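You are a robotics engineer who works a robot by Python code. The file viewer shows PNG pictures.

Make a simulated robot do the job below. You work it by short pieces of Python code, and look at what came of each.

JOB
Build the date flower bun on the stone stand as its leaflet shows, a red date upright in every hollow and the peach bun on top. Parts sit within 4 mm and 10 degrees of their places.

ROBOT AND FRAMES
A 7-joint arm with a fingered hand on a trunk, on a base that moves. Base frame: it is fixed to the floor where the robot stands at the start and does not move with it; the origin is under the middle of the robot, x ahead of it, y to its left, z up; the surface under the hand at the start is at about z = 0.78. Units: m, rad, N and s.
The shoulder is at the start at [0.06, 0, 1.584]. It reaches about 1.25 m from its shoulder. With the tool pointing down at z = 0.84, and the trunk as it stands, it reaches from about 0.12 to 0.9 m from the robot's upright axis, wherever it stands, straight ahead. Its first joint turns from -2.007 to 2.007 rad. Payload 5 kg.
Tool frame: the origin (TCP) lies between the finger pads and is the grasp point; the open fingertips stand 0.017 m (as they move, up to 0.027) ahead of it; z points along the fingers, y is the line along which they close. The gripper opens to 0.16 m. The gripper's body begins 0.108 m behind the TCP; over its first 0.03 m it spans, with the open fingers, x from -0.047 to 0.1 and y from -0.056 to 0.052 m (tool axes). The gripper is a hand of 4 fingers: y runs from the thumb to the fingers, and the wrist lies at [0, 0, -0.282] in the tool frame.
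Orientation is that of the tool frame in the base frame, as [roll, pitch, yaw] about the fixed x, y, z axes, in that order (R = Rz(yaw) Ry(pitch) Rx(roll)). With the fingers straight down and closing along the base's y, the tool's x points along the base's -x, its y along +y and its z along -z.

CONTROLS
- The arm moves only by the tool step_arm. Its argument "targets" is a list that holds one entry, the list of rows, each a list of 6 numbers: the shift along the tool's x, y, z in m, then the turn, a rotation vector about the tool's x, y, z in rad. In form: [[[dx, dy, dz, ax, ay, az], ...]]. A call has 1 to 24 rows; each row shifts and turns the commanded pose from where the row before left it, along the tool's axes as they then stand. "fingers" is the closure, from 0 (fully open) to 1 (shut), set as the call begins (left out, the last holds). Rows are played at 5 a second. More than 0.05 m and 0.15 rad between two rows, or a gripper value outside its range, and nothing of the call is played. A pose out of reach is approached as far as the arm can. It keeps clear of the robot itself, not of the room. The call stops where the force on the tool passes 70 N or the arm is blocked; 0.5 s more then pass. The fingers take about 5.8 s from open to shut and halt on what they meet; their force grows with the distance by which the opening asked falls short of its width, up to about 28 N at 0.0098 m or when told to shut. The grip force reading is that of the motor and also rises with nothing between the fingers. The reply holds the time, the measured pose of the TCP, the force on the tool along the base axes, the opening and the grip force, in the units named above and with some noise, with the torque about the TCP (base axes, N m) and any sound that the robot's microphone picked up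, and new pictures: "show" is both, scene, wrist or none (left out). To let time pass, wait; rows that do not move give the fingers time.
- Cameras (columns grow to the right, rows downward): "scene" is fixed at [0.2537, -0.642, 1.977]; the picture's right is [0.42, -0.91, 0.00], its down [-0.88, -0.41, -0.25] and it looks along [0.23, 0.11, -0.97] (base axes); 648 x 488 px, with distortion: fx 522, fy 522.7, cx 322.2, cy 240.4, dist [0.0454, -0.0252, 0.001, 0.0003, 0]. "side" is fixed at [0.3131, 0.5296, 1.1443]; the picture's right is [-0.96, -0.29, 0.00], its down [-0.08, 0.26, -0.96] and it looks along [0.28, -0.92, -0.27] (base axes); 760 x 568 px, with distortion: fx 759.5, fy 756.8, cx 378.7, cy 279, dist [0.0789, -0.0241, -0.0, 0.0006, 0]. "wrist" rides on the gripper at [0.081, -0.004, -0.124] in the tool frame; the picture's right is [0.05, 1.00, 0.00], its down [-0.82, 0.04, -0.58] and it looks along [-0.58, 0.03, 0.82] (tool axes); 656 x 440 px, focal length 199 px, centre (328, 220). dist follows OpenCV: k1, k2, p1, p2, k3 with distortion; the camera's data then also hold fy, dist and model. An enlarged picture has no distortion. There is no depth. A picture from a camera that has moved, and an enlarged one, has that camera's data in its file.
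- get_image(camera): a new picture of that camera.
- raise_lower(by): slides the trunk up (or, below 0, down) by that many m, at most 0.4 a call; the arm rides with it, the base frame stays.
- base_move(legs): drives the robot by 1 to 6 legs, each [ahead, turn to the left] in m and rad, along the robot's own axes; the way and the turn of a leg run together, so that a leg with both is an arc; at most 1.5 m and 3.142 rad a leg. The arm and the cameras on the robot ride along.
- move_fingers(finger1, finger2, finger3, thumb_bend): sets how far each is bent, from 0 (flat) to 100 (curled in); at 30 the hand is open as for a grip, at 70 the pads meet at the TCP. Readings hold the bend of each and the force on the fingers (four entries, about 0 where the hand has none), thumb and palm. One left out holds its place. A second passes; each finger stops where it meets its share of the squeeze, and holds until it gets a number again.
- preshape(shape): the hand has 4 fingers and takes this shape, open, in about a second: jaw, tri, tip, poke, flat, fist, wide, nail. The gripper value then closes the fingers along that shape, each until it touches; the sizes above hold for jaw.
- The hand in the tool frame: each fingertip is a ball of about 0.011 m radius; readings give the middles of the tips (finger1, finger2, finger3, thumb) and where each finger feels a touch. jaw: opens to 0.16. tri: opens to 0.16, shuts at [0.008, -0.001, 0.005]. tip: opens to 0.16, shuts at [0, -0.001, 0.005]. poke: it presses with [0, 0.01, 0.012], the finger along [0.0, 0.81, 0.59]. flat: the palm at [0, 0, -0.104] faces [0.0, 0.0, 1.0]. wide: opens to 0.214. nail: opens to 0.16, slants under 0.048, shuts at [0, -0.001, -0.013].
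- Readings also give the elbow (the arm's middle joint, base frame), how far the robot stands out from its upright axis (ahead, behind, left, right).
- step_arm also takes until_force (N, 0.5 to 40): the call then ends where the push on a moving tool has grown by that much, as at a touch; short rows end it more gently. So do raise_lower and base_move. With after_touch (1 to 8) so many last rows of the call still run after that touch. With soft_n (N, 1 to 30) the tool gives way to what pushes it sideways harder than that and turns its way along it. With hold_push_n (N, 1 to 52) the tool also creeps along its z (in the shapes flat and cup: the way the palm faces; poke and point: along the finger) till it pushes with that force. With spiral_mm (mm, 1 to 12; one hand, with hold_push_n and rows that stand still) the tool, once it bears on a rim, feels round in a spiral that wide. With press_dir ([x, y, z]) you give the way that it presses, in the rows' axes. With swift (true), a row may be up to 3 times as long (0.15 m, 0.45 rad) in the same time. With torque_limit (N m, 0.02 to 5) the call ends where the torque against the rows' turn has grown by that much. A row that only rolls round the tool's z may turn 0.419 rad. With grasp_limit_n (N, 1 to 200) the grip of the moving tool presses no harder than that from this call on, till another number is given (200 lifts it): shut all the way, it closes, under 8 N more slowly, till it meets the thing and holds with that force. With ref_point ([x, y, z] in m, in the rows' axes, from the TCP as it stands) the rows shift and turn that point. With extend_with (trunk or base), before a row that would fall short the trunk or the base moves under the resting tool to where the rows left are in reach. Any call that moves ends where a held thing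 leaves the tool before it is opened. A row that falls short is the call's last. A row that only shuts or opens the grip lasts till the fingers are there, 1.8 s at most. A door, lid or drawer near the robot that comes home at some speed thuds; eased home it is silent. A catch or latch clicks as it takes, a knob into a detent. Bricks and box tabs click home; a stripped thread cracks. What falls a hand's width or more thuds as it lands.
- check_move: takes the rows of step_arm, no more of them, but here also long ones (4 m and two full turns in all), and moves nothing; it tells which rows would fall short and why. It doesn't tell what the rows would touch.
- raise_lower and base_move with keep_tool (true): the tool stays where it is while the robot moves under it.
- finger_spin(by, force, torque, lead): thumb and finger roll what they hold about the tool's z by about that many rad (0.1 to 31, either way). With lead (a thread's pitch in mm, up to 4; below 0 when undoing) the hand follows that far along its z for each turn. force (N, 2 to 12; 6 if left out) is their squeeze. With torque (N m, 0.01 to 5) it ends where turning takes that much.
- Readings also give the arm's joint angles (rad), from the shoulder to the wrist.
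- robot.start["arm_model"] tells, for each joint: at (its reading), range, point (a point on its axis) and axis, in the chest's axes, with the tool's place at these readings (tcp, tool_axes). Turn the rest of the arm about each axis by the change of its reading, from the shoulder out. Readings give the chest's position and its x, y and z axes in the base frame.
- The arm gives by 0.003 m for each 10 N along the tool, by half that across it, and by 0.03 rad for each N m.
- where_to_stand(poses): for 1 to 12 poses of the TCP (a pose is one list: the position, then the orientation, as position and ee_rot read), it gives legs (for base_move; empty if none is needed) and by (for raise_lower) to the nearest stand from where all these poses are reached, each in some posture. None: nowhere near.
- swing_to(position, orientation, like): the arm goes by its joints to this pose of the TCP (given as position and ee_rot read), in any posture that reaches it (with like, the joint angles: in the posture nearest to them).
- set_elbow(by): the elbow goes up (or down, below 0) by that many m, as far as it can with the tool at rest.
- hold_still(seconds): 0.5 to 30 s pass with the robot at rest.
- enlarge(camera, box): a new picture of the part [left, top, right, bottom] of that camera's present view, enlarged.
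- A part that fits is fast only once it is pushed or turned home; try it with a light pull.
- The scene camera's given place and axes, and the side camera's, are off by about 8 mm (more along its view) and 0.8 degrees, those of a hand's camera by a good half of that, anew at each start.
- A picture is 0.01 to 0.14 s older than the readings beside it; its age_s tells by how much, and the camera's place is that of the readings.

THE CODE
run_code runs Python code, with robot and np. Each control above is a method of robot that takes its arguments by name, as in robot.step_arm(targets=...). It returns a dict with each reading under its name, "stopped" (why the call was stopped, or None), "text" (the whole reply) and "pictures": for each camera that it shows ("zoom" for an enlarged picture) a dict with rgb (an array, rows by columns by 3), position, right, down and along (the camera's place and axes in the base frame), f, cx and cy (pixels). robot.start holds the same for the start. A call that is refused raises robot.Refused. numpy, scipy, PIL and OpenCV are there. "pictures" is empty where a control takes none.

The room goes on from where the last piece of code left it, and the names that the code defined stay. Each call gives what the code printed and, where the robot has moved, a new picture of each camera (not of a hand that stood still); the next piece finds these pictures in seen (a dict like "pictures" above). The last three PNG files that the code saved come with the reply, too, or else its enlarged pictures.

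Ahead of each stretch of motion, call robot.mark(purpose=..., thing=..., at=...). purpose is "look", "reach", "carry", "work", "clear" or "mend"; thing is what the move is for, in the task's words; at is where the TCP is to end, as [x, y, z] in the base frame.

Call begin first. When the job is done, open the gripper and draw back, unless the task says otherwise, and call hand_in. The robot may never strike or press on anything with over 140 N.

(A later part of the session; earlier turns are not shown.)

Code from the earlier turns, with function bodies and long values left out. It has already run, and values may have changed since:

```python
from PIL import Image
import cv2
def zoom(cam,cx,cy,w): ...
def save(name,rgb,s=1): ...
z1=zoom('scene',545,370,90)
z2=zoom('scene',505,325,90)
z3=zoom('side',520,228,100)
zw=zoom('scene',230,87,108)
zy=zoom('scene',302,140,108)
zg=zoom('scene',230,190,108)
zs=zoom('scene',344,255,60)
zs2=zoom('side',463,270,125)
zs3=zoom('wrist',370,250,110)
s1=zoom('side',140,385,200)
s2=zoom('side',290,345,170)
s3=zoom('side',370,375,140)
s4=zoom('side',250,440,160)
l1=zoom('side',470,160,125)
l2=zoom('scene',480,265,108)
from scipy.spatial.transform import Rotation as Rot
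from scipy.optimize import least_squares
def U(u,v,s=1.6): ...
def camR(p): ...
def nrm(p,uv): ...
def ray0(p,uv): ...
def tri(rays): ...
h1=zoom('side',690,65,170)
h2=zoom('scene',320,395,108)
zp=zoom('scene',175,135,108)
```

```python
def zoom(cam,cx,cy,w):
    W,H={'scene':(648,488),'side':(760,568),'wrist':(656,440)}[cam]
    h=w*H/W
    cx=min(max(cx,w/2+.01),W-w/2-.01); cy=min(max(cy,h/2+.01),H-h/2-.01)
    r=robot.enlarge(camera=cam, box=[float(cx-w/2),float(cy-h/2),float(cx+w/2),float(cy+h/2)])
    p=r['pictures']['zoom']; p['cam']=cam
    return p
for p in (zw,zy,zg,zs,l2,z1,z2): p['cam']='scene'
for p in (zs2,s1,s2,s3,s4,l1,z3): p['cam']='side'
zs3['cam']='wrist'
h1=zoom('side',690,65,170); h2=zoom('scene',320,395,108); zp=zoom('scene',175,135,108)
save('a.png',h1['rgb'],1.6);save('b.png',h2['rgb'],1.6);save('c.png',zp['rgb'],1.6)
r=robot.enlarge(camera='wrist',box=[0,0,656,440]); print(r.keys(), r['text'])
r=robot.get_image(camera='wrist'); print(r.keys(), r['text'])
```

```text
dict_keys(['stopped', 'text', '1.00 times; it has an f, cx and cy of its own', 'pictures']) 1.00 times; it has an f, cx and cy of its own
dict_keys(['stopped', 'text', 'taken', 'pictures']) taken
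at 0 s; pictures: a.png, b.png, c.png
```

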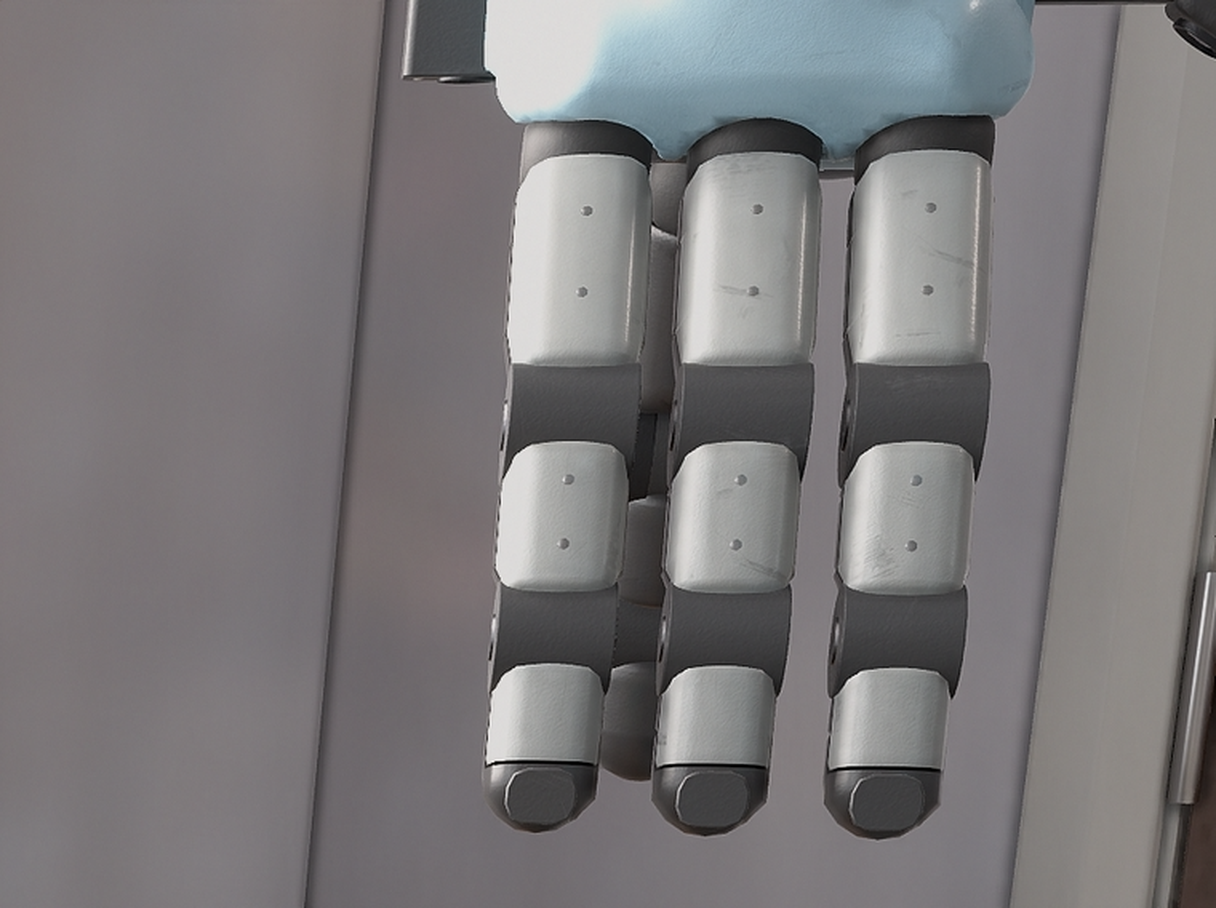

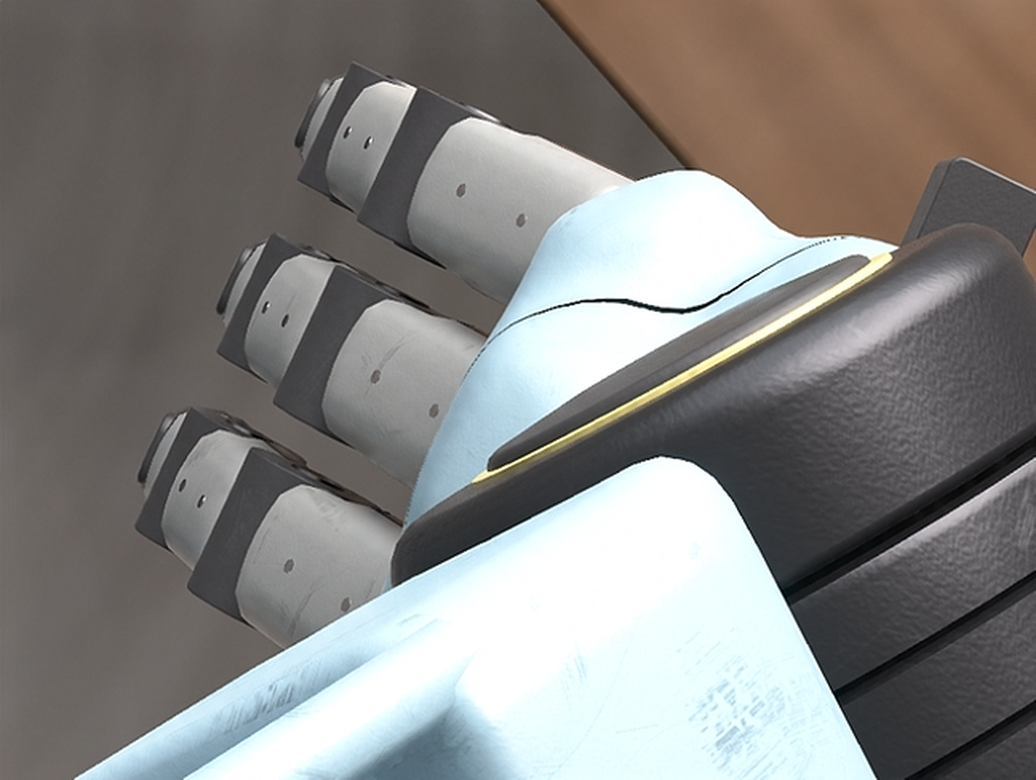

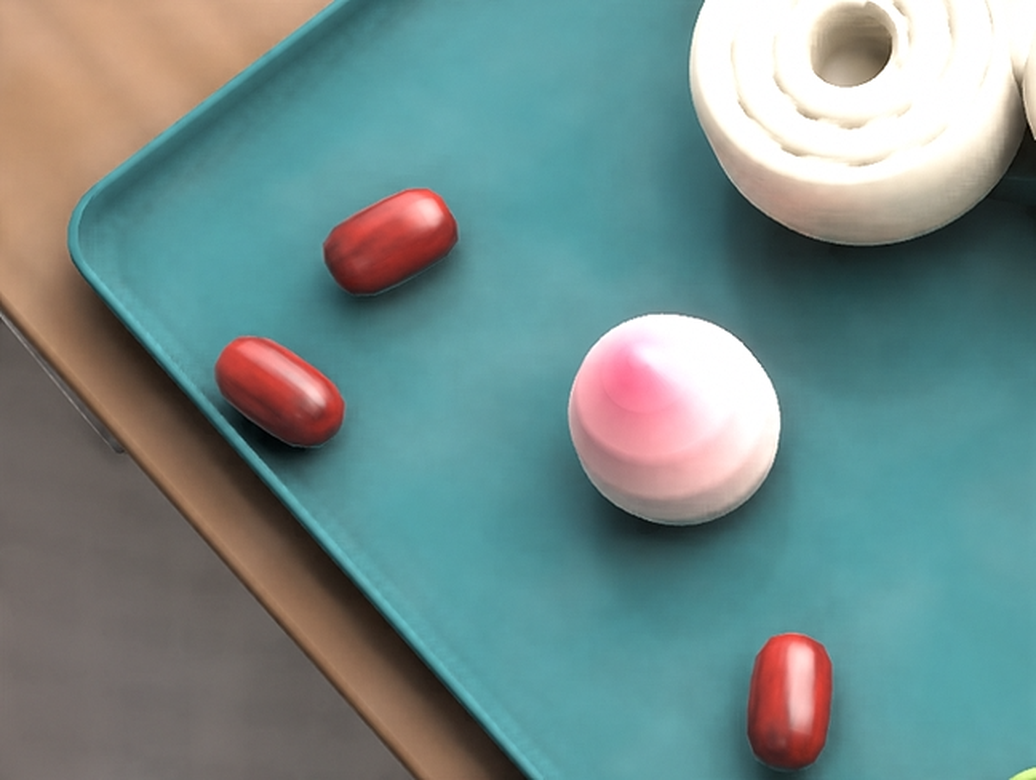

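```python
from PIL import ImageDraw
def crop(p,c=None,half=60,s=3,label=''):
    H,W=p['rgb'].shape[:2]
    if c is None: c=(W//2,H//2)
    x0,y0=int(round(c[0]))-half,int(round(c[1]))-half
    im=Image.fromarray(p['rgb']).crop((x0,y0,x0+2*half,y0+2*half)).resize((2*half*s,2*half*s),Image.BICUBIC)
    ImageDraw.Draw(im).text((3,3),label,fill=(255,0,0))
    return im,(x0,y0,s)
def montage(items,name,cols=3,half=60,s=3):
    n=len(items);S=2*half*s
    M=Image.new('RGB',(S*cols,S*((n+cols-1)//cols)));meta=[]
    for i,(p,c,l) in enumerate(items):
        im,m=crop(p,c,half,s,l);M.paste(im,(S*(i%cols),S*(i//cols)));meta.append((p,m))
    M.save(name)
    def pick(X,Y):
        i=int(Y//S)*cols+int(X//S);p,(x0,y0,s_)=meta[i]
        return p,(x0+(X%S+.5)/s_-.5,y0+(Y%S+.5)/s_-.5)
    return pick
it=[(zoom('scene',425,271,108),None,'sc BL'),(zoom('side',449,278,126),None,'sd BL'),(zoom('wrist',305,250,110),None,'wr BL'),
(zoom('scene',563,415,108),None,'sc BR'),(zoom('side',563,237,126),None,'sd BR'),(zoom('wrist',148,195,110),None,'wr BR'),
(zoom('scene',505,191,108),None,'sc TL'),(zoom('side',385,124,126),None,'sd TL'),(zoom('wrist',270,373,110),None,'wr TL')]
pk1=montage(it,'a.png')
it=[(zoom('side',510,112,126),None,'sd TR'),(zoom('wrist',40,333,78),None,'wr TR'),(zoom('side',709,261,100),None,'sd tab'),(zoom('wrist',129,49,110),None,'wr tab')]
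pk2=montage(it,'b.png',cols=2)
w0=zoom('wrist',340,220,380); save('c.png',w0['rgb'],1.6)
```

```text
at 0 s; pictures: a.png, b.png, c.png
```

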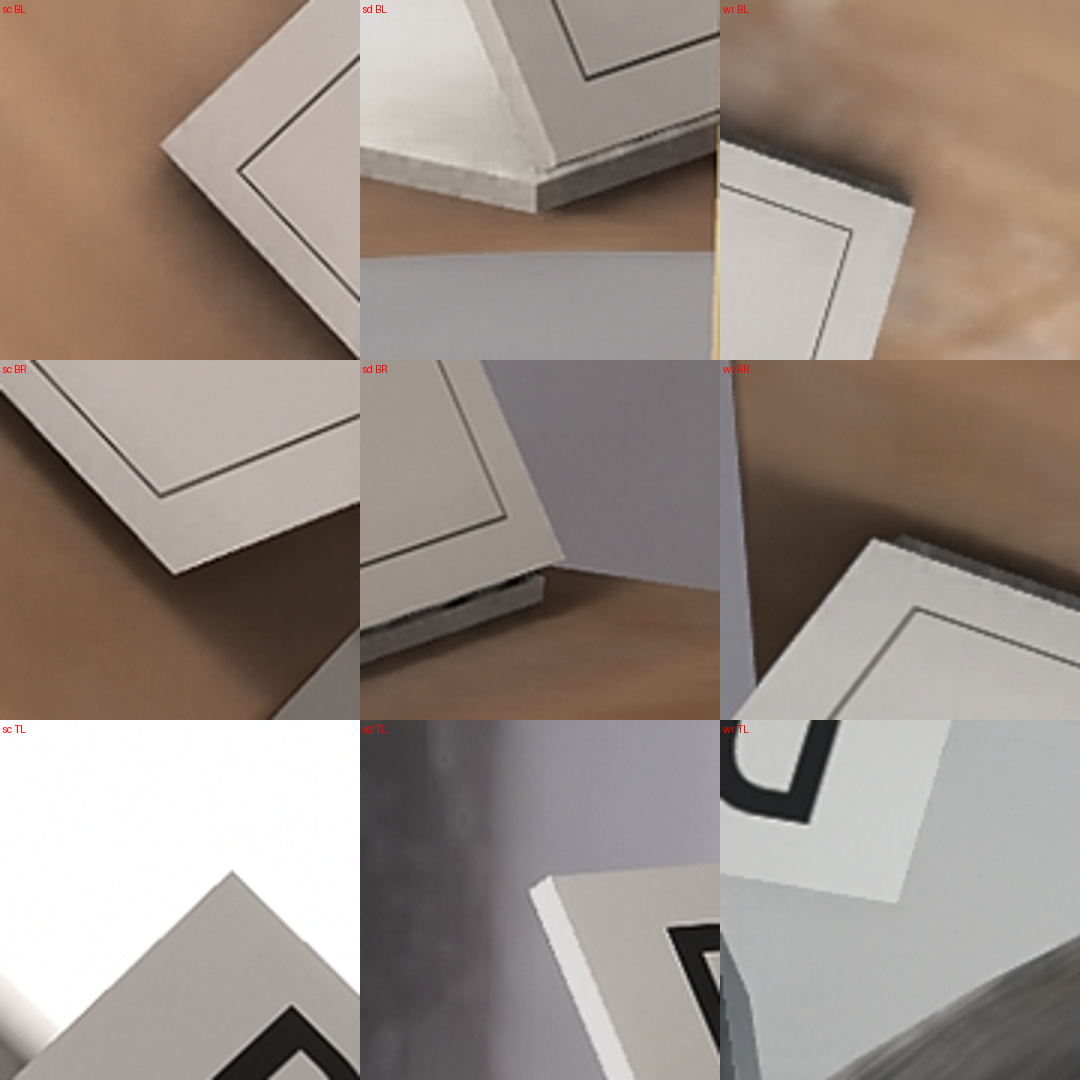

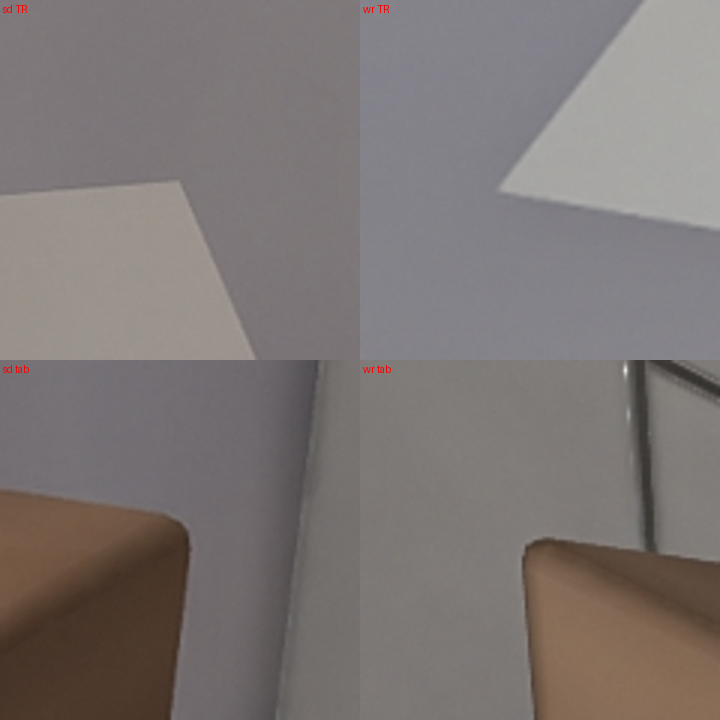

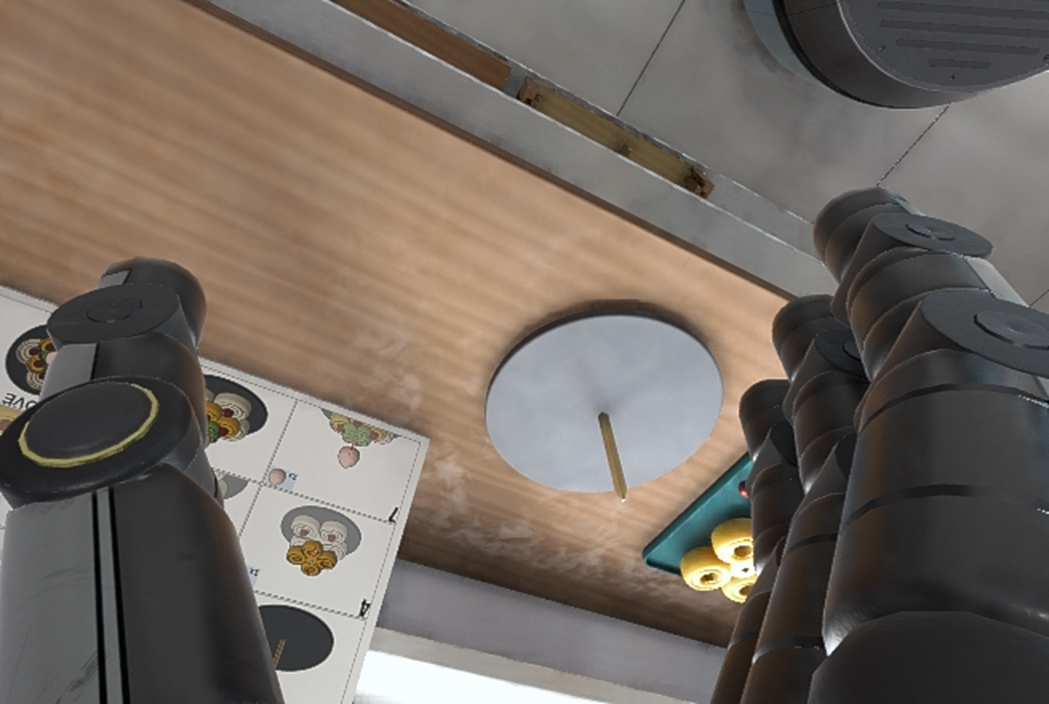

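```python
def pose(r): return np.array(r['position'],float),Rot.from_euler('xyz',r['ee_rot']).as_matrix()
def tipsW(r):
    p,R=pose(r); return p+np.array(r['fingertips'])@R.T
CAL={c:np.zeros(6) for c in ('scene','side','wrist')}
def cpose(p,cal=None):
    c=(cal or CAL)[p['cam']]; R=camR(p)
    return np.array(p['position'],float)+R@c[:3], R@Rot.from_rotvec(c[3:]).as_matrix()
def ray(p,uv,cal=None):
    o,R=cpose(p,cal); d=R@np.r_[nrm(p,uv),1]; return o,d/np.linalg.norm(d)
def proj(p,X,cal=None):
    o,R=cpose(p,cal); q=(np.asarray(X)-o)@R
    return np.stack([p['f']*q[...,0]/q[...,2]+p['cx'],p.get('fy',p['f'])*q[...,1]/q[...,2]+p['cy']],-1)
def onz(p,uv,z):
    o,d=ray(p,uv); return o+d*(z-o[2])/d[2]
OBS=[] # name,pic,uv,sigma
def ob(n,p,uv,s=1.0): OBS.append((n,p,np.array(uv,float),s))
ob('tip',zs,U(541,232));ob('tip',zs2,U(617,103));ob('tip',zs3,U(580,578))
ob('base',zs,U(515,426.5));ob('base',zs2,U(595,775));ob('base',zs3,U(509.5,285))
ob('white',zw,U(508,363));ob('white',s1,U(627,346))
ob('yellow',zy,U(523,370));ob('yellow',s2,U(491,227))
ob('green',zg,U(514,398));ob('green',s3,U(744,419))
for n,L in dict(BL=[(239,171),(588,79),(851,231)],BR=[(161,496),(505,517),(915,607)],TL=[(232,871),(552,876),(898,904)],D=[(292,1005),(667,928),(809,824)]).items():
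    for xy in L: ob(n,*pk1(*xy))
ob('TR',*pk2(180,180));ob('TR',*pk2(497,190))
for i,(a,b) in enumerate([((587,211),(521,220)),((582,292),(461,190)),((757,209),(434,411)),((753,291),(375,377)),((927,289),(289,566)),((568,479),(368,142)),((563,544),(347,132)),((916,480),(203,501)),((911,546),(182,486))]):
    ob('scr%d'%i,h1,U(*a));ob('scr%d'%i,h2,U(*b))
T0=tipsW(robot.start)
KN=[(T0[2],h1,U(540,775),2.5),(T0[1],h1,U(710,778),2.5),(T0[0],h1,U(883,782),2.5)]
SIL=[]
for k,L in {3:[(207,300),(197,276),(160,258)],0:[(814,240),(825,210),(860,189)],1:[(772,330),(782,307),(805,295)],2:[(739,412),(747,391),(765,380)]}.items():
    for xy in L: SIL.append((T0[k],w0,U(*xy),0.001))
CONS=[lambda P:(P['tip'][:2]-P['base'][:2])/0.0002]
def BA(verbose=True):
    global PTS
    names=sorted({o[0] for o in OBS})
    X0=[tri([ray(p,uv) for n_,p,uv,s in OBS if n_==n])[0] for n in names]
    cams=['scene','side','wrist']
    def unpack(x):
        return {c:x[6*i:6*i+6] for i,c in enumerate(cams)},{n:x[18+3*i:21+3*i] for i,n in enumerate(names)}
    def res(x):
        cal,P=unpack(x);r=[]
        for n,p,uv,s in OBS: r+=list((proj(p,P[n],cal)-uv)/s)
        for X,p,uv,s in KN: r+=list((proj(p,X,cal)-uv)/s)
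        for X,p,uv,s in SIL:
            o,d=ray(p,uv,cal); r.append((np.linalg.norm(np.cross(X-o,d))-0.011)/s)
        for f in CONS: r+=list(np.atleast_1d(f(P)))
        for c in cams:
            k=.55 if c=='wrist' else 1
            r+=list(cal[c]/(k*np.array([.005,.005,.01,.009,.009,.009])))
        return np.array(r)
    so=least_squares(res,np.r_[np.concatenate([CAL[c] for c in cams]),np.concatenate(X0)],x_scale=0.001,loss='soft_l1',f_scale=2)
    cal,PTS=unpack(so.x);CAL.update(cal)
    sd=np.sqrt(np.diag(np.linalg.inv(so.jac.T@so.jac)))
    if verbose:
        for i,c in enumerate(cams): print(c,CAL[c],sd[6*i:6*i+6])
        for i,n in enumerate(names): print(n,PTS[n],sd[18+3*i:21+3*i],[np.round(proj(p,PTS[n])-uv,1).tolist() for n_,p,uv,s in OBS if n_==n])
        print('KN',[np.round(proj(p,X)-uv,1).tolist() for X,p,uv,s in KN])
        print('SIL',np.array([np.linalg.norm(np.cross(X-ray(p,uv)[0],ray(p,uv)[1])) for X,p,uv,s in SIL]))
BA()
```

```text
scene [ 0.0017  0.0003  0.0094 -0.0059 -0.0095 -0.0028] [0.0023 0.0023 0.0046 0.0022 0.0024 0.003 ]
side [ 0.0008  0.0047 -0.0008 -0.0004 -0.0005 -0.0026] [0.0035 0.0027 0.0063 0.0024 0.0031 0.0023]
wrist [-0.0022 -0.0002  0.0007 -0.0049  0.0029 -0.0026] [0.0008 0.0007 0.0008 0.0025 0.003  0.0027]
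BL [ 0.5644 -0.7545  0.7895] [0.0022 0.0015 0.002 ] [[-0.0, 0.5], [-0.2, 0.0], [0.1, 0.3]]
BR [ 0.4012 -1.1232  0.7903] [0.0022 0.003  0.0025] [[0.2, -0.1], [0.1, -0.1], [0.2, -0.2]]
D [ 0.6938 -0.8167  1.0386] [0.0029 0.0017 0.0014] [[-0.0, 0.2], [-0.1, 0.2], [0.0, 0.3]]
TL [ 0.7024 -0.8049  1.0443] [0.0029 0.0017 0.0014] [[-0.1, 0.0], [-0.0, 0.1], [-0.1, 0.1]]
TR [ 0.5315 -1.1889  1.0453] [0.003  0.0038 0.0017] [[-0.1, -0.2], [0.0, -0.1]]
base [ 0.5106 -0.5669  0.7935] [0.0017 0.0014 0.0018] [[-0.5, -0.4], [0.1, 0.0], [-0.3, -0.1]]
green [ 0.5405 -0.2561  0.8009] [0.0019 0.0026 0.0018] [[-0.0, 0.1], [-0.1, -0.0]]
scr0 [ 0.2502 -0.635   1.1854] [0.0006 0.0011 0.0007] [[-0.1, -0.0], [-0.0, 0.1]]
scr1 [ 0.2502 -0.6246  1.1703] [0.0006 0.0011 0.0007] [[-0.1, -0.0], [-0.0, 0.1]]
scr2 [ 0.2197 -0.635   1.1854] [0.0005 0.0011 0.0007] [[0.2, 0.0], [0.1, -0.1]]
scr3 [ 0.2197 -0.6246  1.1703] [0.0005 0.0011 0.0007] [[0.3, 0.0], [0.1, -0.2]]
scr4 [ 0.1894 -0.6247  1.1705] [0.0005 0.0011 0.0007] [[-0.0, -0.0], [-0.0, 0.0]]
scr5 [ 0.2503 -0.6071  1.136 ] [0.0005 0.001  0.0006] [[-0.1, -0.0], [-0.0, 0.1]]
scr6 [ 0.2502 -0.6028  1.1242] [0.0005 0.001  0.0005] [[0.1, 0.0], [0.0, -0.0]]
scr7 [ 0.1894 -0.6073  1.136 ] [0.0005 0.0011 0.0006] [[-0.4, -0.0], [-0.2, 0.3]]
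scr8 [ 0.1893 -0.6027  1.1242] [0.0005 0.0011 0.0005] [[0.3, 0.0], [0.1, -0.2]]
tip [ 0.5106 -0.5668  0.9017] [0.0017 0.0013 0.0013] [[0.4, -0.1], [0.2, -0.2], [0.1, -0.5]]
white [ 0.7779 -0.1352  0.8248] [0.0031 0.0036 0.0021] [[0.0, -0.1], [0.0, 0.0]]
yellow [ 0.7272 -0.3586  0.8212] [0.0028 0.0025 0.0019] [[-0.0, 0.2], [-0.1, -0.1]]
KN [[1.3, 0.7], [2.2, 1.0], [-3.1, -0.4]]
SIL [0.011  0.0119 0.0127 0.0108 0.0109 0.0113 0.0115 0.011  0.0101 0.0119 0.011  0.0102]
at 0 s; pictures: none, as the robot has not moved
```

```python
def ang(v): return np.degrees(np.arctan2(v[1],v[0]))
# skewer
c=[onz(zs,U(*q),0.7935) for q in [(474,422),(510,464),(556,431)]]
print('skewer',c,ang(c[2]-c[0])+45,np.linalg.norm(c[2]-c[0])/2**.5, ang(c[1]-c[0]),ang(c[2]-c[1]))
c=[onz(zs,U(*q),0.889) for q in [(493,249),(542,210),(582,259)]]
print('skewer top',c,ang(c[2]-c[0])+45,np.linalg.norm(c[2]-c[0])/2**.5, ang(c[1]-c[0]),ang(c[2]-c[1]))
o,d=ray(zs2,U(600,780)); a=ang(d); print('side ratio',a,np.degrees(np.arctan2(630-600,600-560)))
print('shoulder',tri([ray(zs2,U(614,180)),(PTS['tip'],np.array([0,0,1.]))]))
for nm,pa,pb,L in [('white',zw,s1,[((360,200),(440,256)),((690,217),(902,241)),((660,513),(829,421)),((325,500),(320,438))]),
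                   ('yellow',zy,s2,[((533,207),(255,222)),((697,374),(499,147)),((513,528),(715,212)),((350,360),(475,290))]),
                   ('green',zg,s3,[((525,293),(543,412)),((620,398),(724,335)),((505,494),(946,400)),((408,390),(765,482))])]:
    for a,b in L:
        X,e=tri([ray(pa,U(*a)),ray(pb,U(*b))]); v=X-PTS[nm]
        print(nm,X,e,'r',np.hypot(*v[:2]).round(4),'ang',ang(v).round(1))
for nm,pa,L in [('white',zw,[(484,362),(510,341),(532,364),(506,385)]),('yellow',zy,[(499,369),(525,347),(547,371),(522,393)]),('green',zg,[(497,380),(534,382),(532,417),(495,414)])]:
    c=np.array([onz(pa,U(*q),PTS[nm][2]) for q in L]); print(nm,[(np.linalg.norm(c[i]-c[i-1]).round(4),ang(c[i]-c[i-1]).round(1)) for i in range(4)])
ztray=zoom('scene',240,140,290)
def ortho(p,c,half,z,res=0.0004):
    n=int(2*half/res); g=(np.arange(n)-(n-1)/2)*res
    X=np.stack(np.broadcast_arrays(c[0]-g[:,None],c[1]-g[None,:],z),-1)
    uv=proj(p,X).astype(np.float32)
    return cv2.remap(p['rgb'],uv[...,0],uv[...,1],cv2.INTER_CUBIC)
def grid(im,c,half,res,step=0.05):
    im=im.copy();n=im.shape[0]
    for x in np.arange(np.ceil((c[0]-half)/step)*step,c[0]+half,step):
        v=int((c[0]-x)/res+(n-1)/2);cv2.line(im,(0,v),(n,v),(255,255,0),1);cv2.putText(im,'%.2f'%x,(2,v-2),0,.4,(255,255,255))
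    for y in np.arange(np.ceil((c[1]-half)/step)*step,c[1]+half,step):
        v=int((c[1]-y)/res+(n-1)/2);cv2.line(im,(v,0),(v,n),(255,255,0),1);cv2.putText(im,'%.2f'%y,(v+2,12),0,.4,(255,255,255))
    return im
save('a.png',grid(ortho(ztray,(.66,-.2),.3,.79,.0006),(.66,-.2),.3,.0006))
zall=zoom('scene',324,244,647)
save('b.png',grid(ortho(zall,(.5,-.5),.75,.78,.0015),(.5,-.5),.75,.0015,.1))
```

```text
skewer [array([ 0.5088, -0.5618,  0.7935]), array([ 0.5057, -0.5686,  0.7935]), array([ 0.5123, -0.5722,  0.7935])] -26.37272215904393 0.007773313739105626 -115.28076007943149 -28.830370466674665
skewer top [array([ 0.5091, -0.5614,  0.889 ]), array([ 0.5162, -0.5648,  0.889 ]), array([ 0.5126, -0.5719,  0.889 ])] -26.566207265853606 0.007790645714141861 -25.80170581699658 -116.9021437281744
side ratio -79.77730896524758 36.86989764584402
shoulder (array([ 0.5107, -0.5668,  0.8895]), array([0.0001, 0.0001]))
white [ 0.7868 -0.0953  0.8563] [0.0014 0.0014] r 0.0408 ang 77.4
white [ 0.7858 -0.1842  0.8447] [0.0361 0.0361] r 0.0497 ang -80.8
white [ 0.7676 -0.1788  0.7948] [0.002 0.002] r 0.0448 ang -103.3
white [ 0.7647 -0.084   0.8136] [0.0365 0.0365] r 0.0529 ang 104.4
yellow [ 0.7675 -0.3421  0.8234] [0.0001 0.0001] r 0.0436 ang 22.2
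yellow [ 0.7435 -0.3987  0.8235] [0. 0.] r 0.0434 ang -67.8
yellow [ 0.688  -0.3749  0.8227] [0.0004 0.0004] r 0.0425 ang -157.4
yellow [ 0.7115 -0.3186  0.823 ] [0.0006 0.0006] r 0.0429 ang 111.4
green [ 0.5656 -0.2464  0.8027] [0.0001 0.0001] r 0.0269 ang 21.2
green [ 0.5508 -0.2804  0.8025] [0.0004 0.0004] r 0.0264 ang -67.0
green [ 0.5162 -0.2665  0.8028] [0.0009 0.0009] r 0.0264 ang -156.9
green [ 0.5308 -0.2321  0.8029] [0.0001 0.0001] r 0.0259 ang 112.1
white [(np.float64(0.0088), np.float64(67.1)), (np.float64(0.0087), np.float64(-21.8)), (np.float64(0.0088), np.float64(-113.0)), (np.float64(0.0087), np.float64(158.2))]
yellow [(np.float64(0.0087), np.float64(66.8)), (np.float64(0.0087), np.float64(-22.1)), (np.float64(0.0085), np.float64(-114.5)), (np.float64(0.0085), np.float64(159.0))]
green [(np.float64(0.0089), np.float64(24.6)), (np.float64(0.0092), np.float64(-68.3)), (np.float64(0.0091), np.float64(-155.5)), (np.float64(0.0092), np.float64(110.1))]
at 0 s; pictures: a.png, b.png
```

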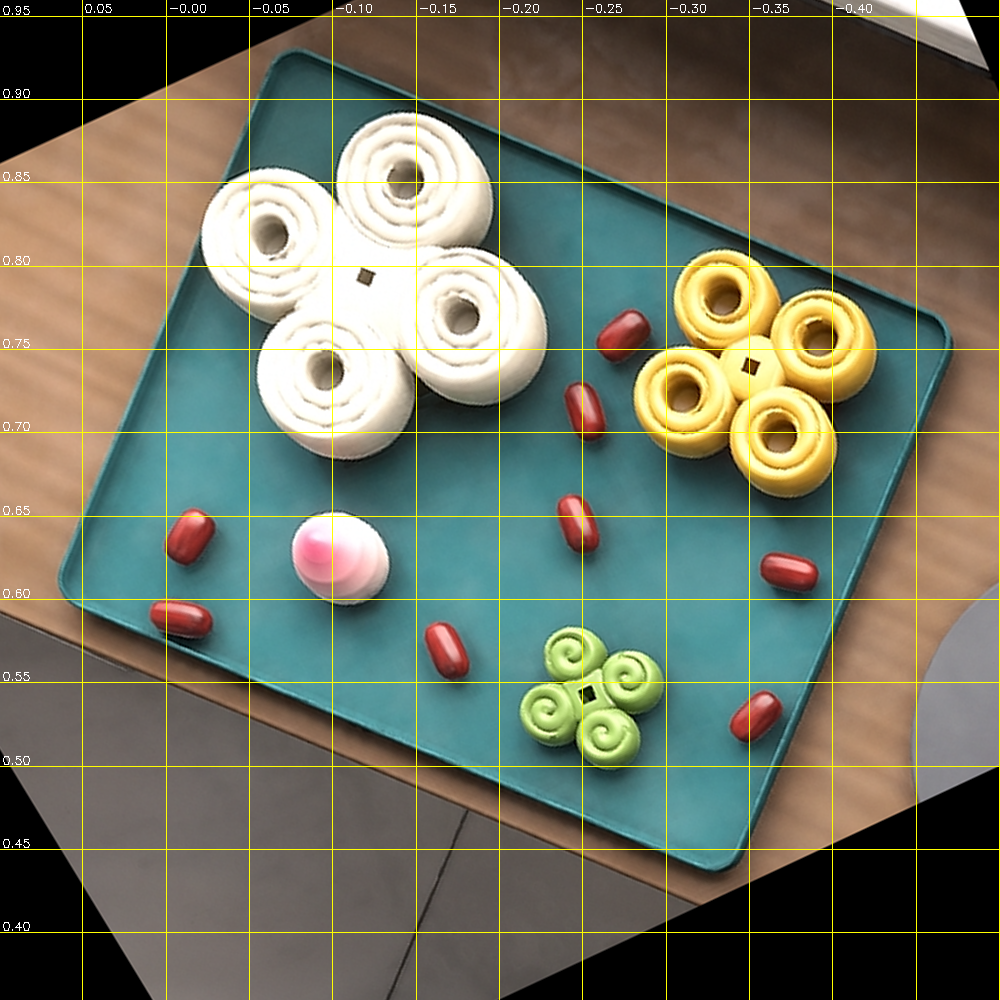

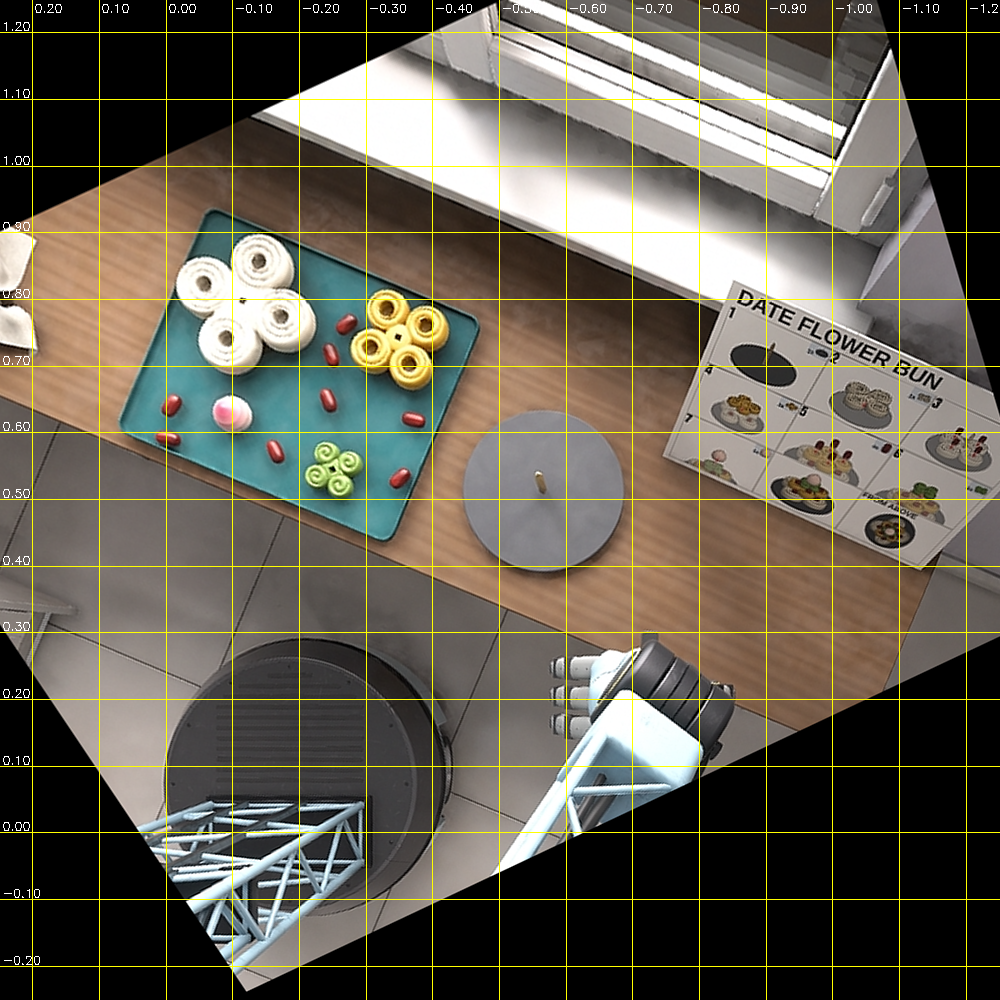

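```python
for a,b in [((360,200),(320,438)),((690,217),(440,256)),((660,513),(902,241)),((325,500),(829,421))]:
    X,e=tri([ray(zw,U(*a)),ray(s1,U(*b))]); v=X-PTS['white']
    print('white',X,e,'r',np.hypot(*v[:2]).round(4),'ang',ang(v).round(1))
def wid(p,a,b,X):
    o,d1=ray(p,U(*a));_,d2=ray(p,U(*b)); return np.linalg.norm(d1-d2)*np.linalg.norm(np.array(X)-o)
def zat(p,uv,xy):
    o,d=ray(p,uv); t=np.dot(np.array(xy[:2])-o[:2],d[:2])/np.dot(d[:2],d[:2]); return o+t*d
print('white lobe d',wid(s1,(56,530),(578,520),[.80,-.08,.81]),wid(s1,(580,500),(1090,490),[.723,-.112,.81]),'hollow',wid(s1,(762,421),(897,421),[.723,-.112,.825]),wid(s1,(243,440),(395,438),[.80,-.08,.825]))
print('yellow lobe d',wid(s2,(315,370),(652,370),[.7115,-.3186,.81]),'hollow',wid(s2,(412,290),(540,290),[.7115,-.3186,.82]))
print('green lobe d',wid(s3,(625,560),(904,560),[.5308,-.2321,.79]))
def front(c,r,p):
    o,_=cpose(p); v=o[:2]-np.array(c[:2]); return np.array(c[:2])+r*v/np.linalg.norm(v)
print('white bottom',zat(s1,U(830,685),front([.723,-.112],.037,s1)))
print('yellow bottom',zat(s2,U(483,481),front([.7115,-.3186],.026,s2)))
print('green bottom',zat(s3,U(763,672),front([.5308,-.2321],.015,s3)))
def redmask(rgb):
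    a=rgb.astype(float); return (a[...,0]>1.25*a[...,1]+4)&(a[...,0]>1.2*a[...,2])&(a[...,0]>22)
def redtray(rgb):
    a=rgb.astype(float); return (a[...,0]>0.97*a[...,1])
TH=np.linspace(0,2*np.pi,48,endpoint=False);DIRS=np.c_[np.cos(TH),np.sin(TH)]
def blob(p,X,fn=redtray):
    m=fn(p['rgb']).astype(np.uint8); m=cv2.morphologyEx(m,cv2.MORPH_OPEN,np.ones((3,3)))
    n,lab,st,ce=cv2.connectedComponentsWithStats(m); uv=proj(p,X)
    k=min([k for k in range(1,n) if st[k,4]>300],key=lambda k:np.linalg.norm(ce[k]-uv))
    ys,xs=np.nonzero(lab==k); return np.c_[xs,ys].astype(float)
def sup(pts): return (pts@DIRS.T).max(0)
def revol(c,d,prof,n=32):
    d=np.array(d)/np.linalg.norm(d);a=np.cross(d,[.3,.5,.81]);a/=np.linalg.norm(a);b=np.cross(d,a)
    t=np.linspace(0,2*np.pi,n,endpoint=False);ring=np.outer(np.cos(t),a)+np.outer(np.sin(t),b)
    return np.concatenate([c+s*d+r*ring for s,r in prof])
def hv(deg): return np.array([np.cos(np.radians(deg)),np.sin(np.radians(deg)),0])
D0={'A':(.589,-.009,80),'B':(.638,-.015,-28),'C':(.570,-.168,20),'D':(.646,-.247,20),'E':(.713,-.251,20),'F':(.759,-.274,-45),'G':(.617,-.374,78),'H':(.530,-.354,-42)}
SD=[]
for k,(x,y,a) in D0.items():
    X=np.array([x,y,.79])
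    for cam in ('scene','side'):
        if cam=='side' and k in 'AFH': continue
        p0=dict(robot.start['pictures'][cam],cam=cam);uv=proj(p0,X)
        p=zoom(cam,uv[0],uv[1],108 if cam=='scene' else 126); SD.append((k,p,sup(blob(p,X))+.4))
ks=list(D0)
def dprof(q): return [(-q[0],q[1]),(-q[2],q[3]),(-.005,q[4]),(.005,q[4]),(q[2],q[3]),(q[0],q[1])]
def res(x):
    r=[]
    for k,p,h in SD:
        i=ks.index(k);v=x[6+3*i:9+3*i]
        r+=list(sup(proj(p,revol(np.r_[v[:2],x[5]],hv(v[2]*1000),dprof(x[:5]))))-h)
    return np.array(r)
x0=np.r_[.017,.004,.013,.008,.0095,.79,np.concatenate([[x,y,a/1000] for x,y,a in D0.values()])]
so=least_squares(res,x0,loss='soft_l1',x_scale=.001,diff_step=None)
print(so.x[:6],np.std(so.fun)); DPROF=dprof(so.x[:5])
DATES={k:(np.r_[so.x[6+3*i:8+3*i],so.x[5]],so.x[8+3*i]*1000) for i,k in enumerate(ks)}
for k in ks: print(k,DATES[k])
print([(k,p['cam'],np.abs(so.fun[48*i:48*i+48]).max().round(1)) for i,(k,p,h) in enumerate(SD)])
sw=zoom('side',230,170,460); sc=zoom('scene',470,130,350)
save('a.png',sw['rgb'],1.6);save('b.png',sc['rgb'],1.6)
```

```text
white [ 0.8018 -0.0802  0.8268] [0.0005 0.0005] r 0.0599 ang 66.5
white [ 0.8335 -0.159   0.8269] [0. 0.] r 0.0605 ang -23.2
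white [ 0.7551 -0.1908  0.8273] [0.0003 0.0003] r 0.0602 ang -112.3
white [ 0.7232 -0.1121  0.8266] [0.0002 0.0002] r 0.0593 ang 157.2
white lobe d 0.08309875968550251 0.08478486382453133 hollow 0.022350851308076 0.024116046967835057
yellow lobe d 0.060425972844808114 hollow 0.022896431185696984
green lobe d 0.03629284474569121
white bottom [ 0.7055 -0.0793  0.7951]
yellow bottom [ 0.7007 -0.2949  0.7963]
green bottom [ 0.5266 -0.2177  0.7829]
[0.0167 0.0049 0.0134 0.0084 0.0103 0.7918] 1.247510477065058
A (array([ 0.5886, -0.01  ,  0.7918]), np.float64(81.05032009468039))
B (array([ 0.6372, -0.0146,  0.7918]), np.float64(-33.773202775959085))
C (array([ 0.5689, -0.169 ,  0.7918]), np.float64(23.36106684783644))
D (array([ 0.6448, -0.2478,  0.7918]), np.float64(18.502554142920346))
E (array([ 0.7121, -0.2523,  0.7918]), np.float64(15.582653869681963))
F (array([ 0.7576, -0.2751,  0.7918]), np.float64(-48.20066702205959))
G (array([ 0.6163, -0.3746,  0.7918]), np.float64(77.4059776586034))
H (array([ 0.5297, -0.3544,  0.7918]), np.float64(-45.567362166884166))
[('A', 'scene', np.float64(1.9)), ('B', 'scene', np.float64(2.0)), ('B', 'side', np.float64(4.3)), ('C', 'scene', np.float64(1.5)), ('C', 'side', np.float64(3.8)), ('D', 'scene', np.float64(1.6)), ('D', 'side', np.float64(3.4)), ('E', 'scene', np.float64(2.0)), ('E', 'side', np.float64(4.0)), ('F', 'scene', np.float64(4.6)), ('G', 'scene', np.float64(1.7)), ('G', 'side', np.float64(5.2)), ('H', 'scene', np.float64(1.4))]
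at 0 s; pictures: a.png, b.png
```

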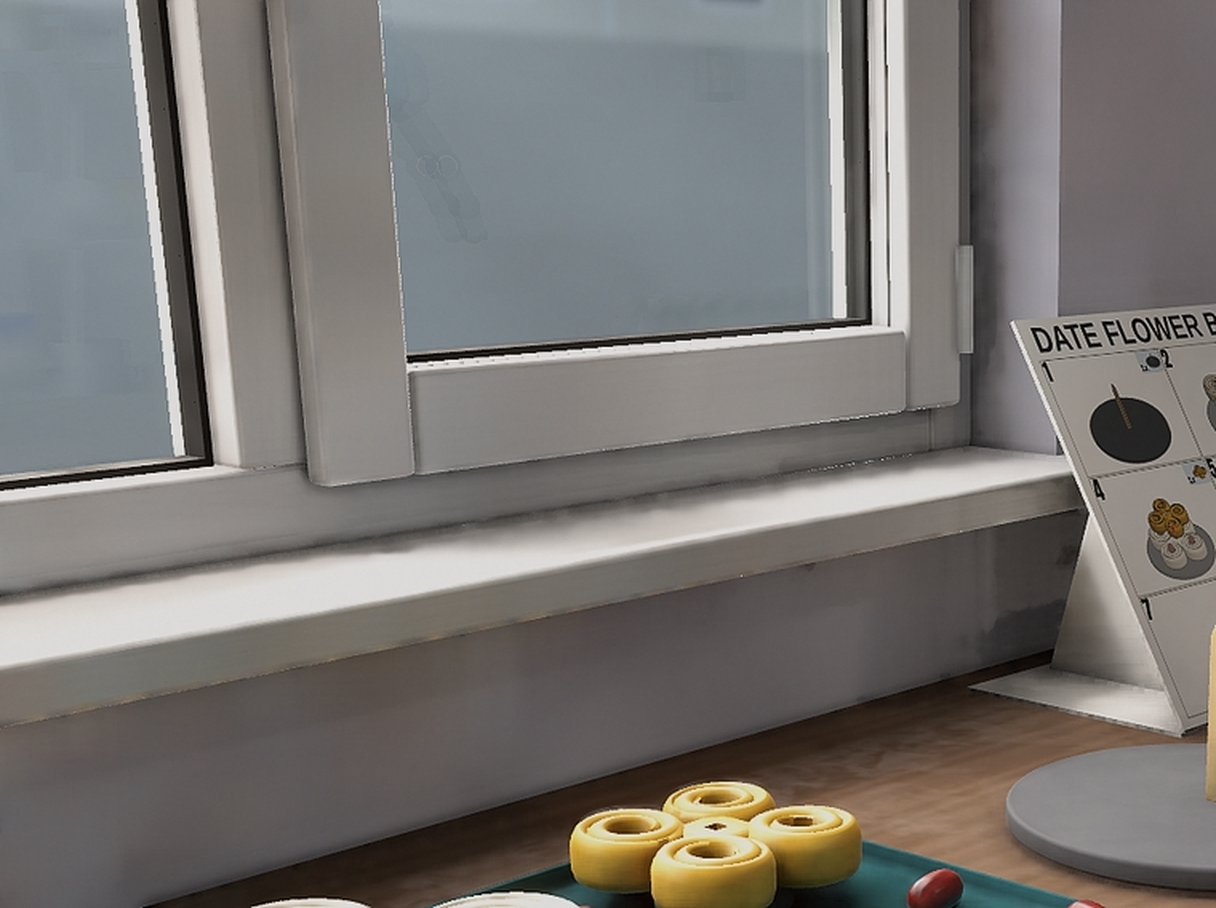

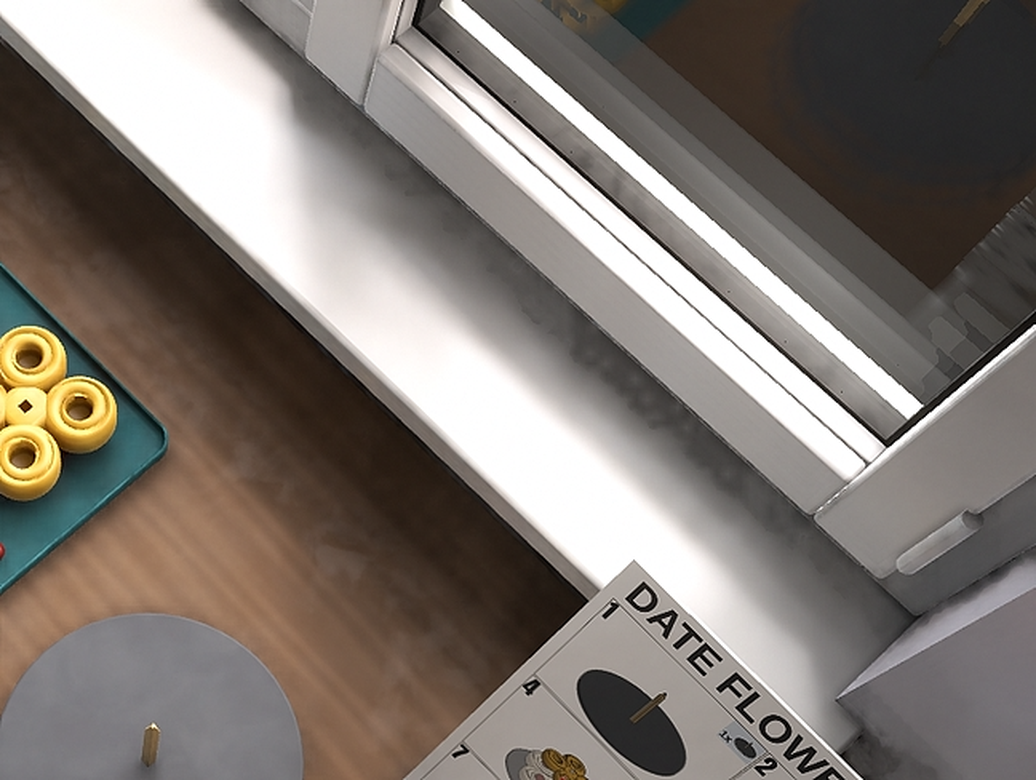

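```python
def plane(p,a,b):
    o,d1=ray(p,U(*a));_,d2=ray(p,U(*b));n=np.cross(d1,d2);n/=np.linalg.norm(n);return n,n@o
def onpl(p,a,pl):
    o,d=ray(p,U(*a));return o+d*(pl[1]-pl[0]@o)/(pl[0]@d)
pl=plane(sw,(0,668),(1070,472))
print('sill',onpl(sc,(0,30),pl),onpl(sc,(590,595),pl))
print('sash',tri([ray(sw,U(414,473)),ray(sc,U(364,106))]),tri([ray(sw,U(906,411)),ray(sc,U(814,517))]))
print('wall corner',tri([ray(sw,U(1056,455)),ray(sc,U(837,697))]))
pl=plane(s4,(540,900),(1216,532))
RIM1=[onpl(zp,(100,293),pl),onpl(zp,(540,778),pl)];print('rim front',RIM1,ang(RIM1[1]-RIM1[0]))
pl=plane(s3,(400,4),(1216,237))
RIM2=[onpl(zg,(1036,568),pl),onpl(zg,(790,778),pl)];print('rim right',RIM2,ang(RIM2[1]-RIM2[0]))
def dl(X,L):
    d=(L[1]-L[0])[:2];d/=np.linalg.norm(d);v=(X-L[0])[:2];return d[0]*v[1]-d[1]*v[0]
print('A',dl(DATES['A'][0],RIM1),'H',dl(DATES['H'][0],RIM2),'G',dl(DATES['G'][0],RIM2))
def circ(c,r,n=48):
    t=np.linspace(0,2*np.pi,n);return np.array(c)+r*np.c_[np.cos(t),np.sin(t),0*t]
def overlay(p,curves,c,half=60,s=4,dots=True):
    im,(x0,y0,s)=crop(p,proj(p,c),half,s);d=ImageDraw.Draw(im)
    cols=[(255,0,0),(0,200,0),(0,80,255),(255,0,255),(0,255,255),(255,255,0)]
    for i,C in enumerate(curves):
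        for u,v in (proj(p,C)+.5-[x0,y0])*s-.5: d.ellipse([u-1,v-1,u+1,v+1],fill=cols[i%6])
    return np.array(im)
c1=np.array([.7551,-.1908,.827]);c2=np.array([.7675,-.3421,.8233])
a=overlay(zw,[circ(c1-[0,0,h],.011,24) for h in (0.002,.015,.02)],c1,50,5)
b=overlay(zy,[circ(c2-[0,0,h],.011,24) for h in (0.002,.015,.02)],c2,50,5)
save('a.png',np.hstack([a,b]))
k,p,h=[s for s in SD if s[0]=='C' and s[1]['cam']=='side'][0]
a=overlay(p,[revol(DATES['C'][0],hv(DATES['C'][1]),DPROF)],DATES['C'][0],120,3)
k,p,h=[s for s in SD if s[0]=='C' and s[1]['cam']=='scene'][0]
b=overlay(p,[revol(DATES['C'][0],hv(DATES['C'][1]),DPROF)],DATES['C'][0],60,6)
save('b.png',np.hstack([a,b]))
```

```text
sill [ 0.9614 -0.2291  0.9286] [ 0.7194 -0.8059  0.931 ]
sash (array([ 0.9886, -0.5164,  0.9681]), array([0.0002, 0.0002])) (array([ 0.8199, -0.9185,  0.9678]), array([0.0001, 0.0001]))
wall corner (array([ 0.7211, -0.9853,  0.9304]), array([0.0008, 0.0008]))
rim front [array([0.5926, 0.0453, 0.7923]), array([ 0.5243, -0.1217,  0.7911])] -112.2427518959633
rim right [array([ 0.5579, -0.3903,  0.7915]), array([ 0.4845, -0.3595,  0.7911])] 157.28176786585124
A 0.017175214794407395 H -0.02219260483838615 G -0.037028036782346625
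at 0 s; pictures: a.png, b.png
```

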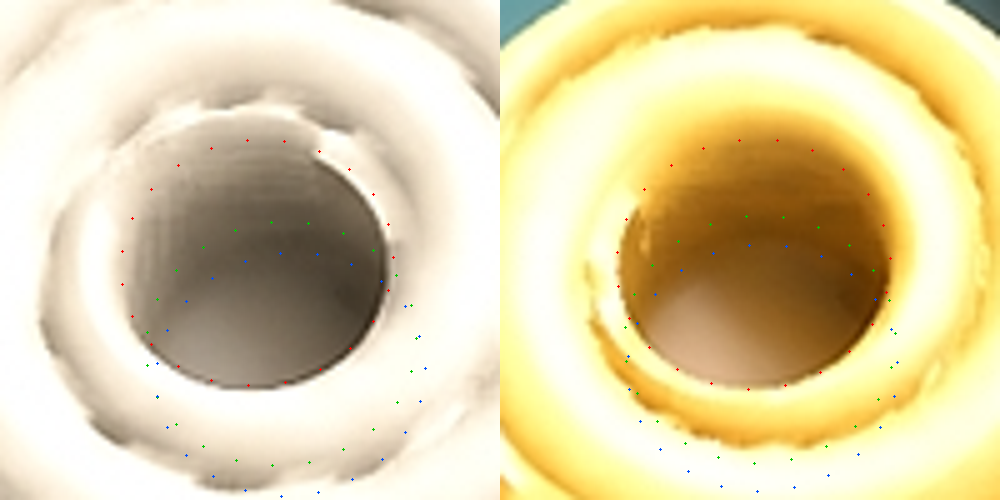

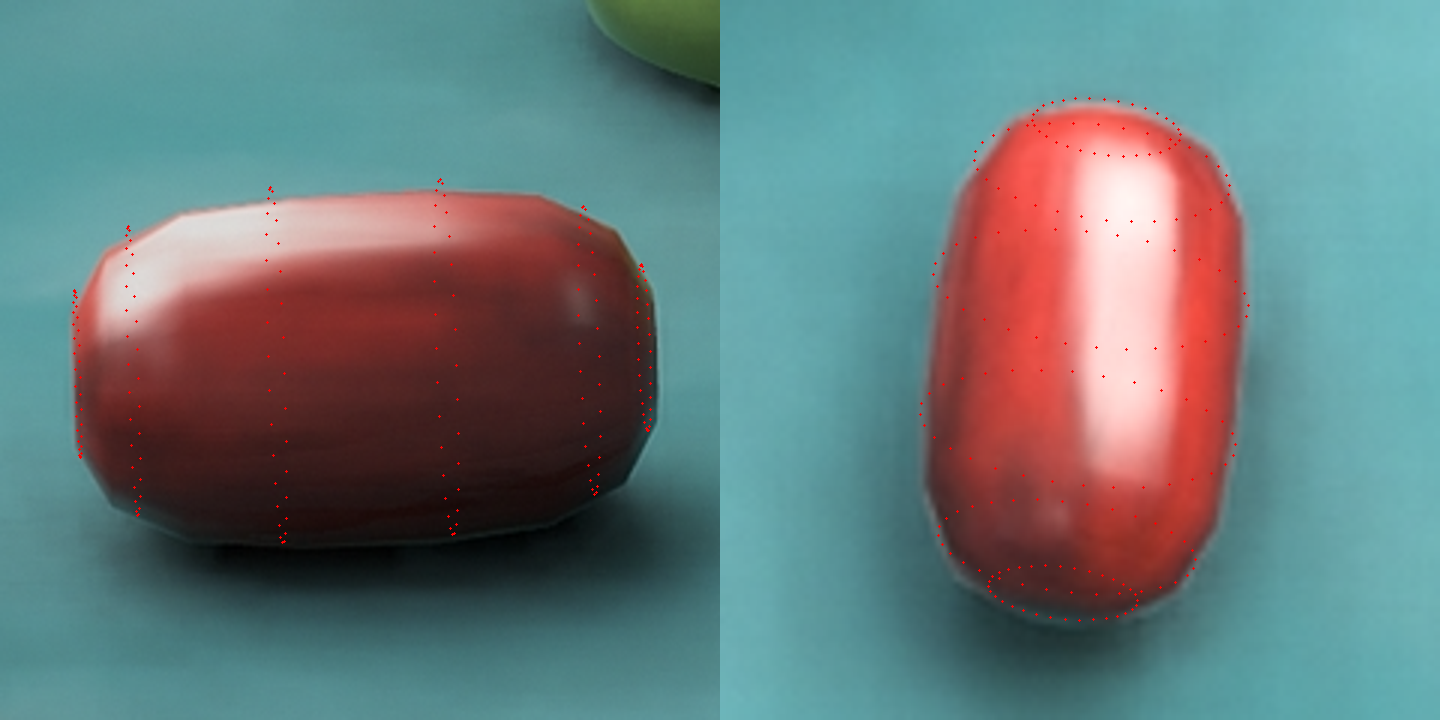

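```python
DPROF=[(s*a,r) for a,r in [(.017,.0042),(.015,.0075),(.0107,.0096),(.005,.010)] for s in (-1,1)]
AM=robot.start['arm_model']
QA=np.array(AM['at']);QP=np.array(AM['point']);QX=np.array(AM['axis']);QX/=np.linalg.norm(QX,axis=1)[:,None];QR=np.array(AM['range'])
def fk(q,chest):
    R=np.eye(3);t=np.zeros(3);P=[];A=[]
    for i in range(7):
        P.append(R@QP[i]+t+chest);A.append(R@QX[i])
        Ri=Rot.from_rotvec(QX[i]*(q[i]-QA[i])).as_matrix()
        t=t+R@(QP[i]-Ri@QP[i]);R=R@Ri
    return R@np.array(AM['tcp'])+t+chest,R@np.array(AM['tool_axes']).T,np.array(P),np.array(A)
def Rdown(ydeg):
    y=hv(ydeg);z=np.array([0,0,-1.]);return np.c_[np.cross(y,z),y,z]
W0=PTS['white'].copy()
robot.mark(purpose='reach',thing='white tier of the date flower bun',at=[float(W0[0]),float(W0[1]),0.818])
r=robot.preshape(shape='tip'); print(r['text']); LAST=r
a=zoom('side',690,65,170); save('a.png',a['rgb'],1.3)
```

```text
time_s: 0.9
position: [0.2199, -0.6935, 1.0885]
ee_rot: [3.142, 0.0, -3.141]
wrist_force: [0.1, 0.5, 0.1]
wrist_torque: [0.0, 0.0, 0.01]
finger_gap: 0.1601
grip_force: 0.1
shape: tip
bend: [3.0, 30.0, 3.0, 25.0]
finger forces: [0.0, 0.0, 0.0, 0.0, 0.0, 0.0]
fingertips: [[0.0294, 0.1218, -0.0118], [0.0007, 0.0898, 0.0073], [-0.0302, 0.1229, -0.0116], [0.0001, -0.0927, 0.0031]]
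joint angles: [1.754, 1.236, 0.597, 1.562, -1.007, 0.679, -2.217]
elbow: [-0.0038, -0.4807, 1.7172]
trunk travel left (down, up): [-0.939, 0.051]
robot x, y, heading: [-0.0008, 0.0016, -0.002]
stands out: [0.31, 0.31, 0.35, 0.803]
chest position: [-0.0003, -0.0006, 1.5845]
chest axes: [[1.0, 0.0, 0.0], [0.0, 1.0, 0.0003], [0.0, -0.0003, 1.0]]
at 1 s; pictures: scene, wrist, side, a.png
```

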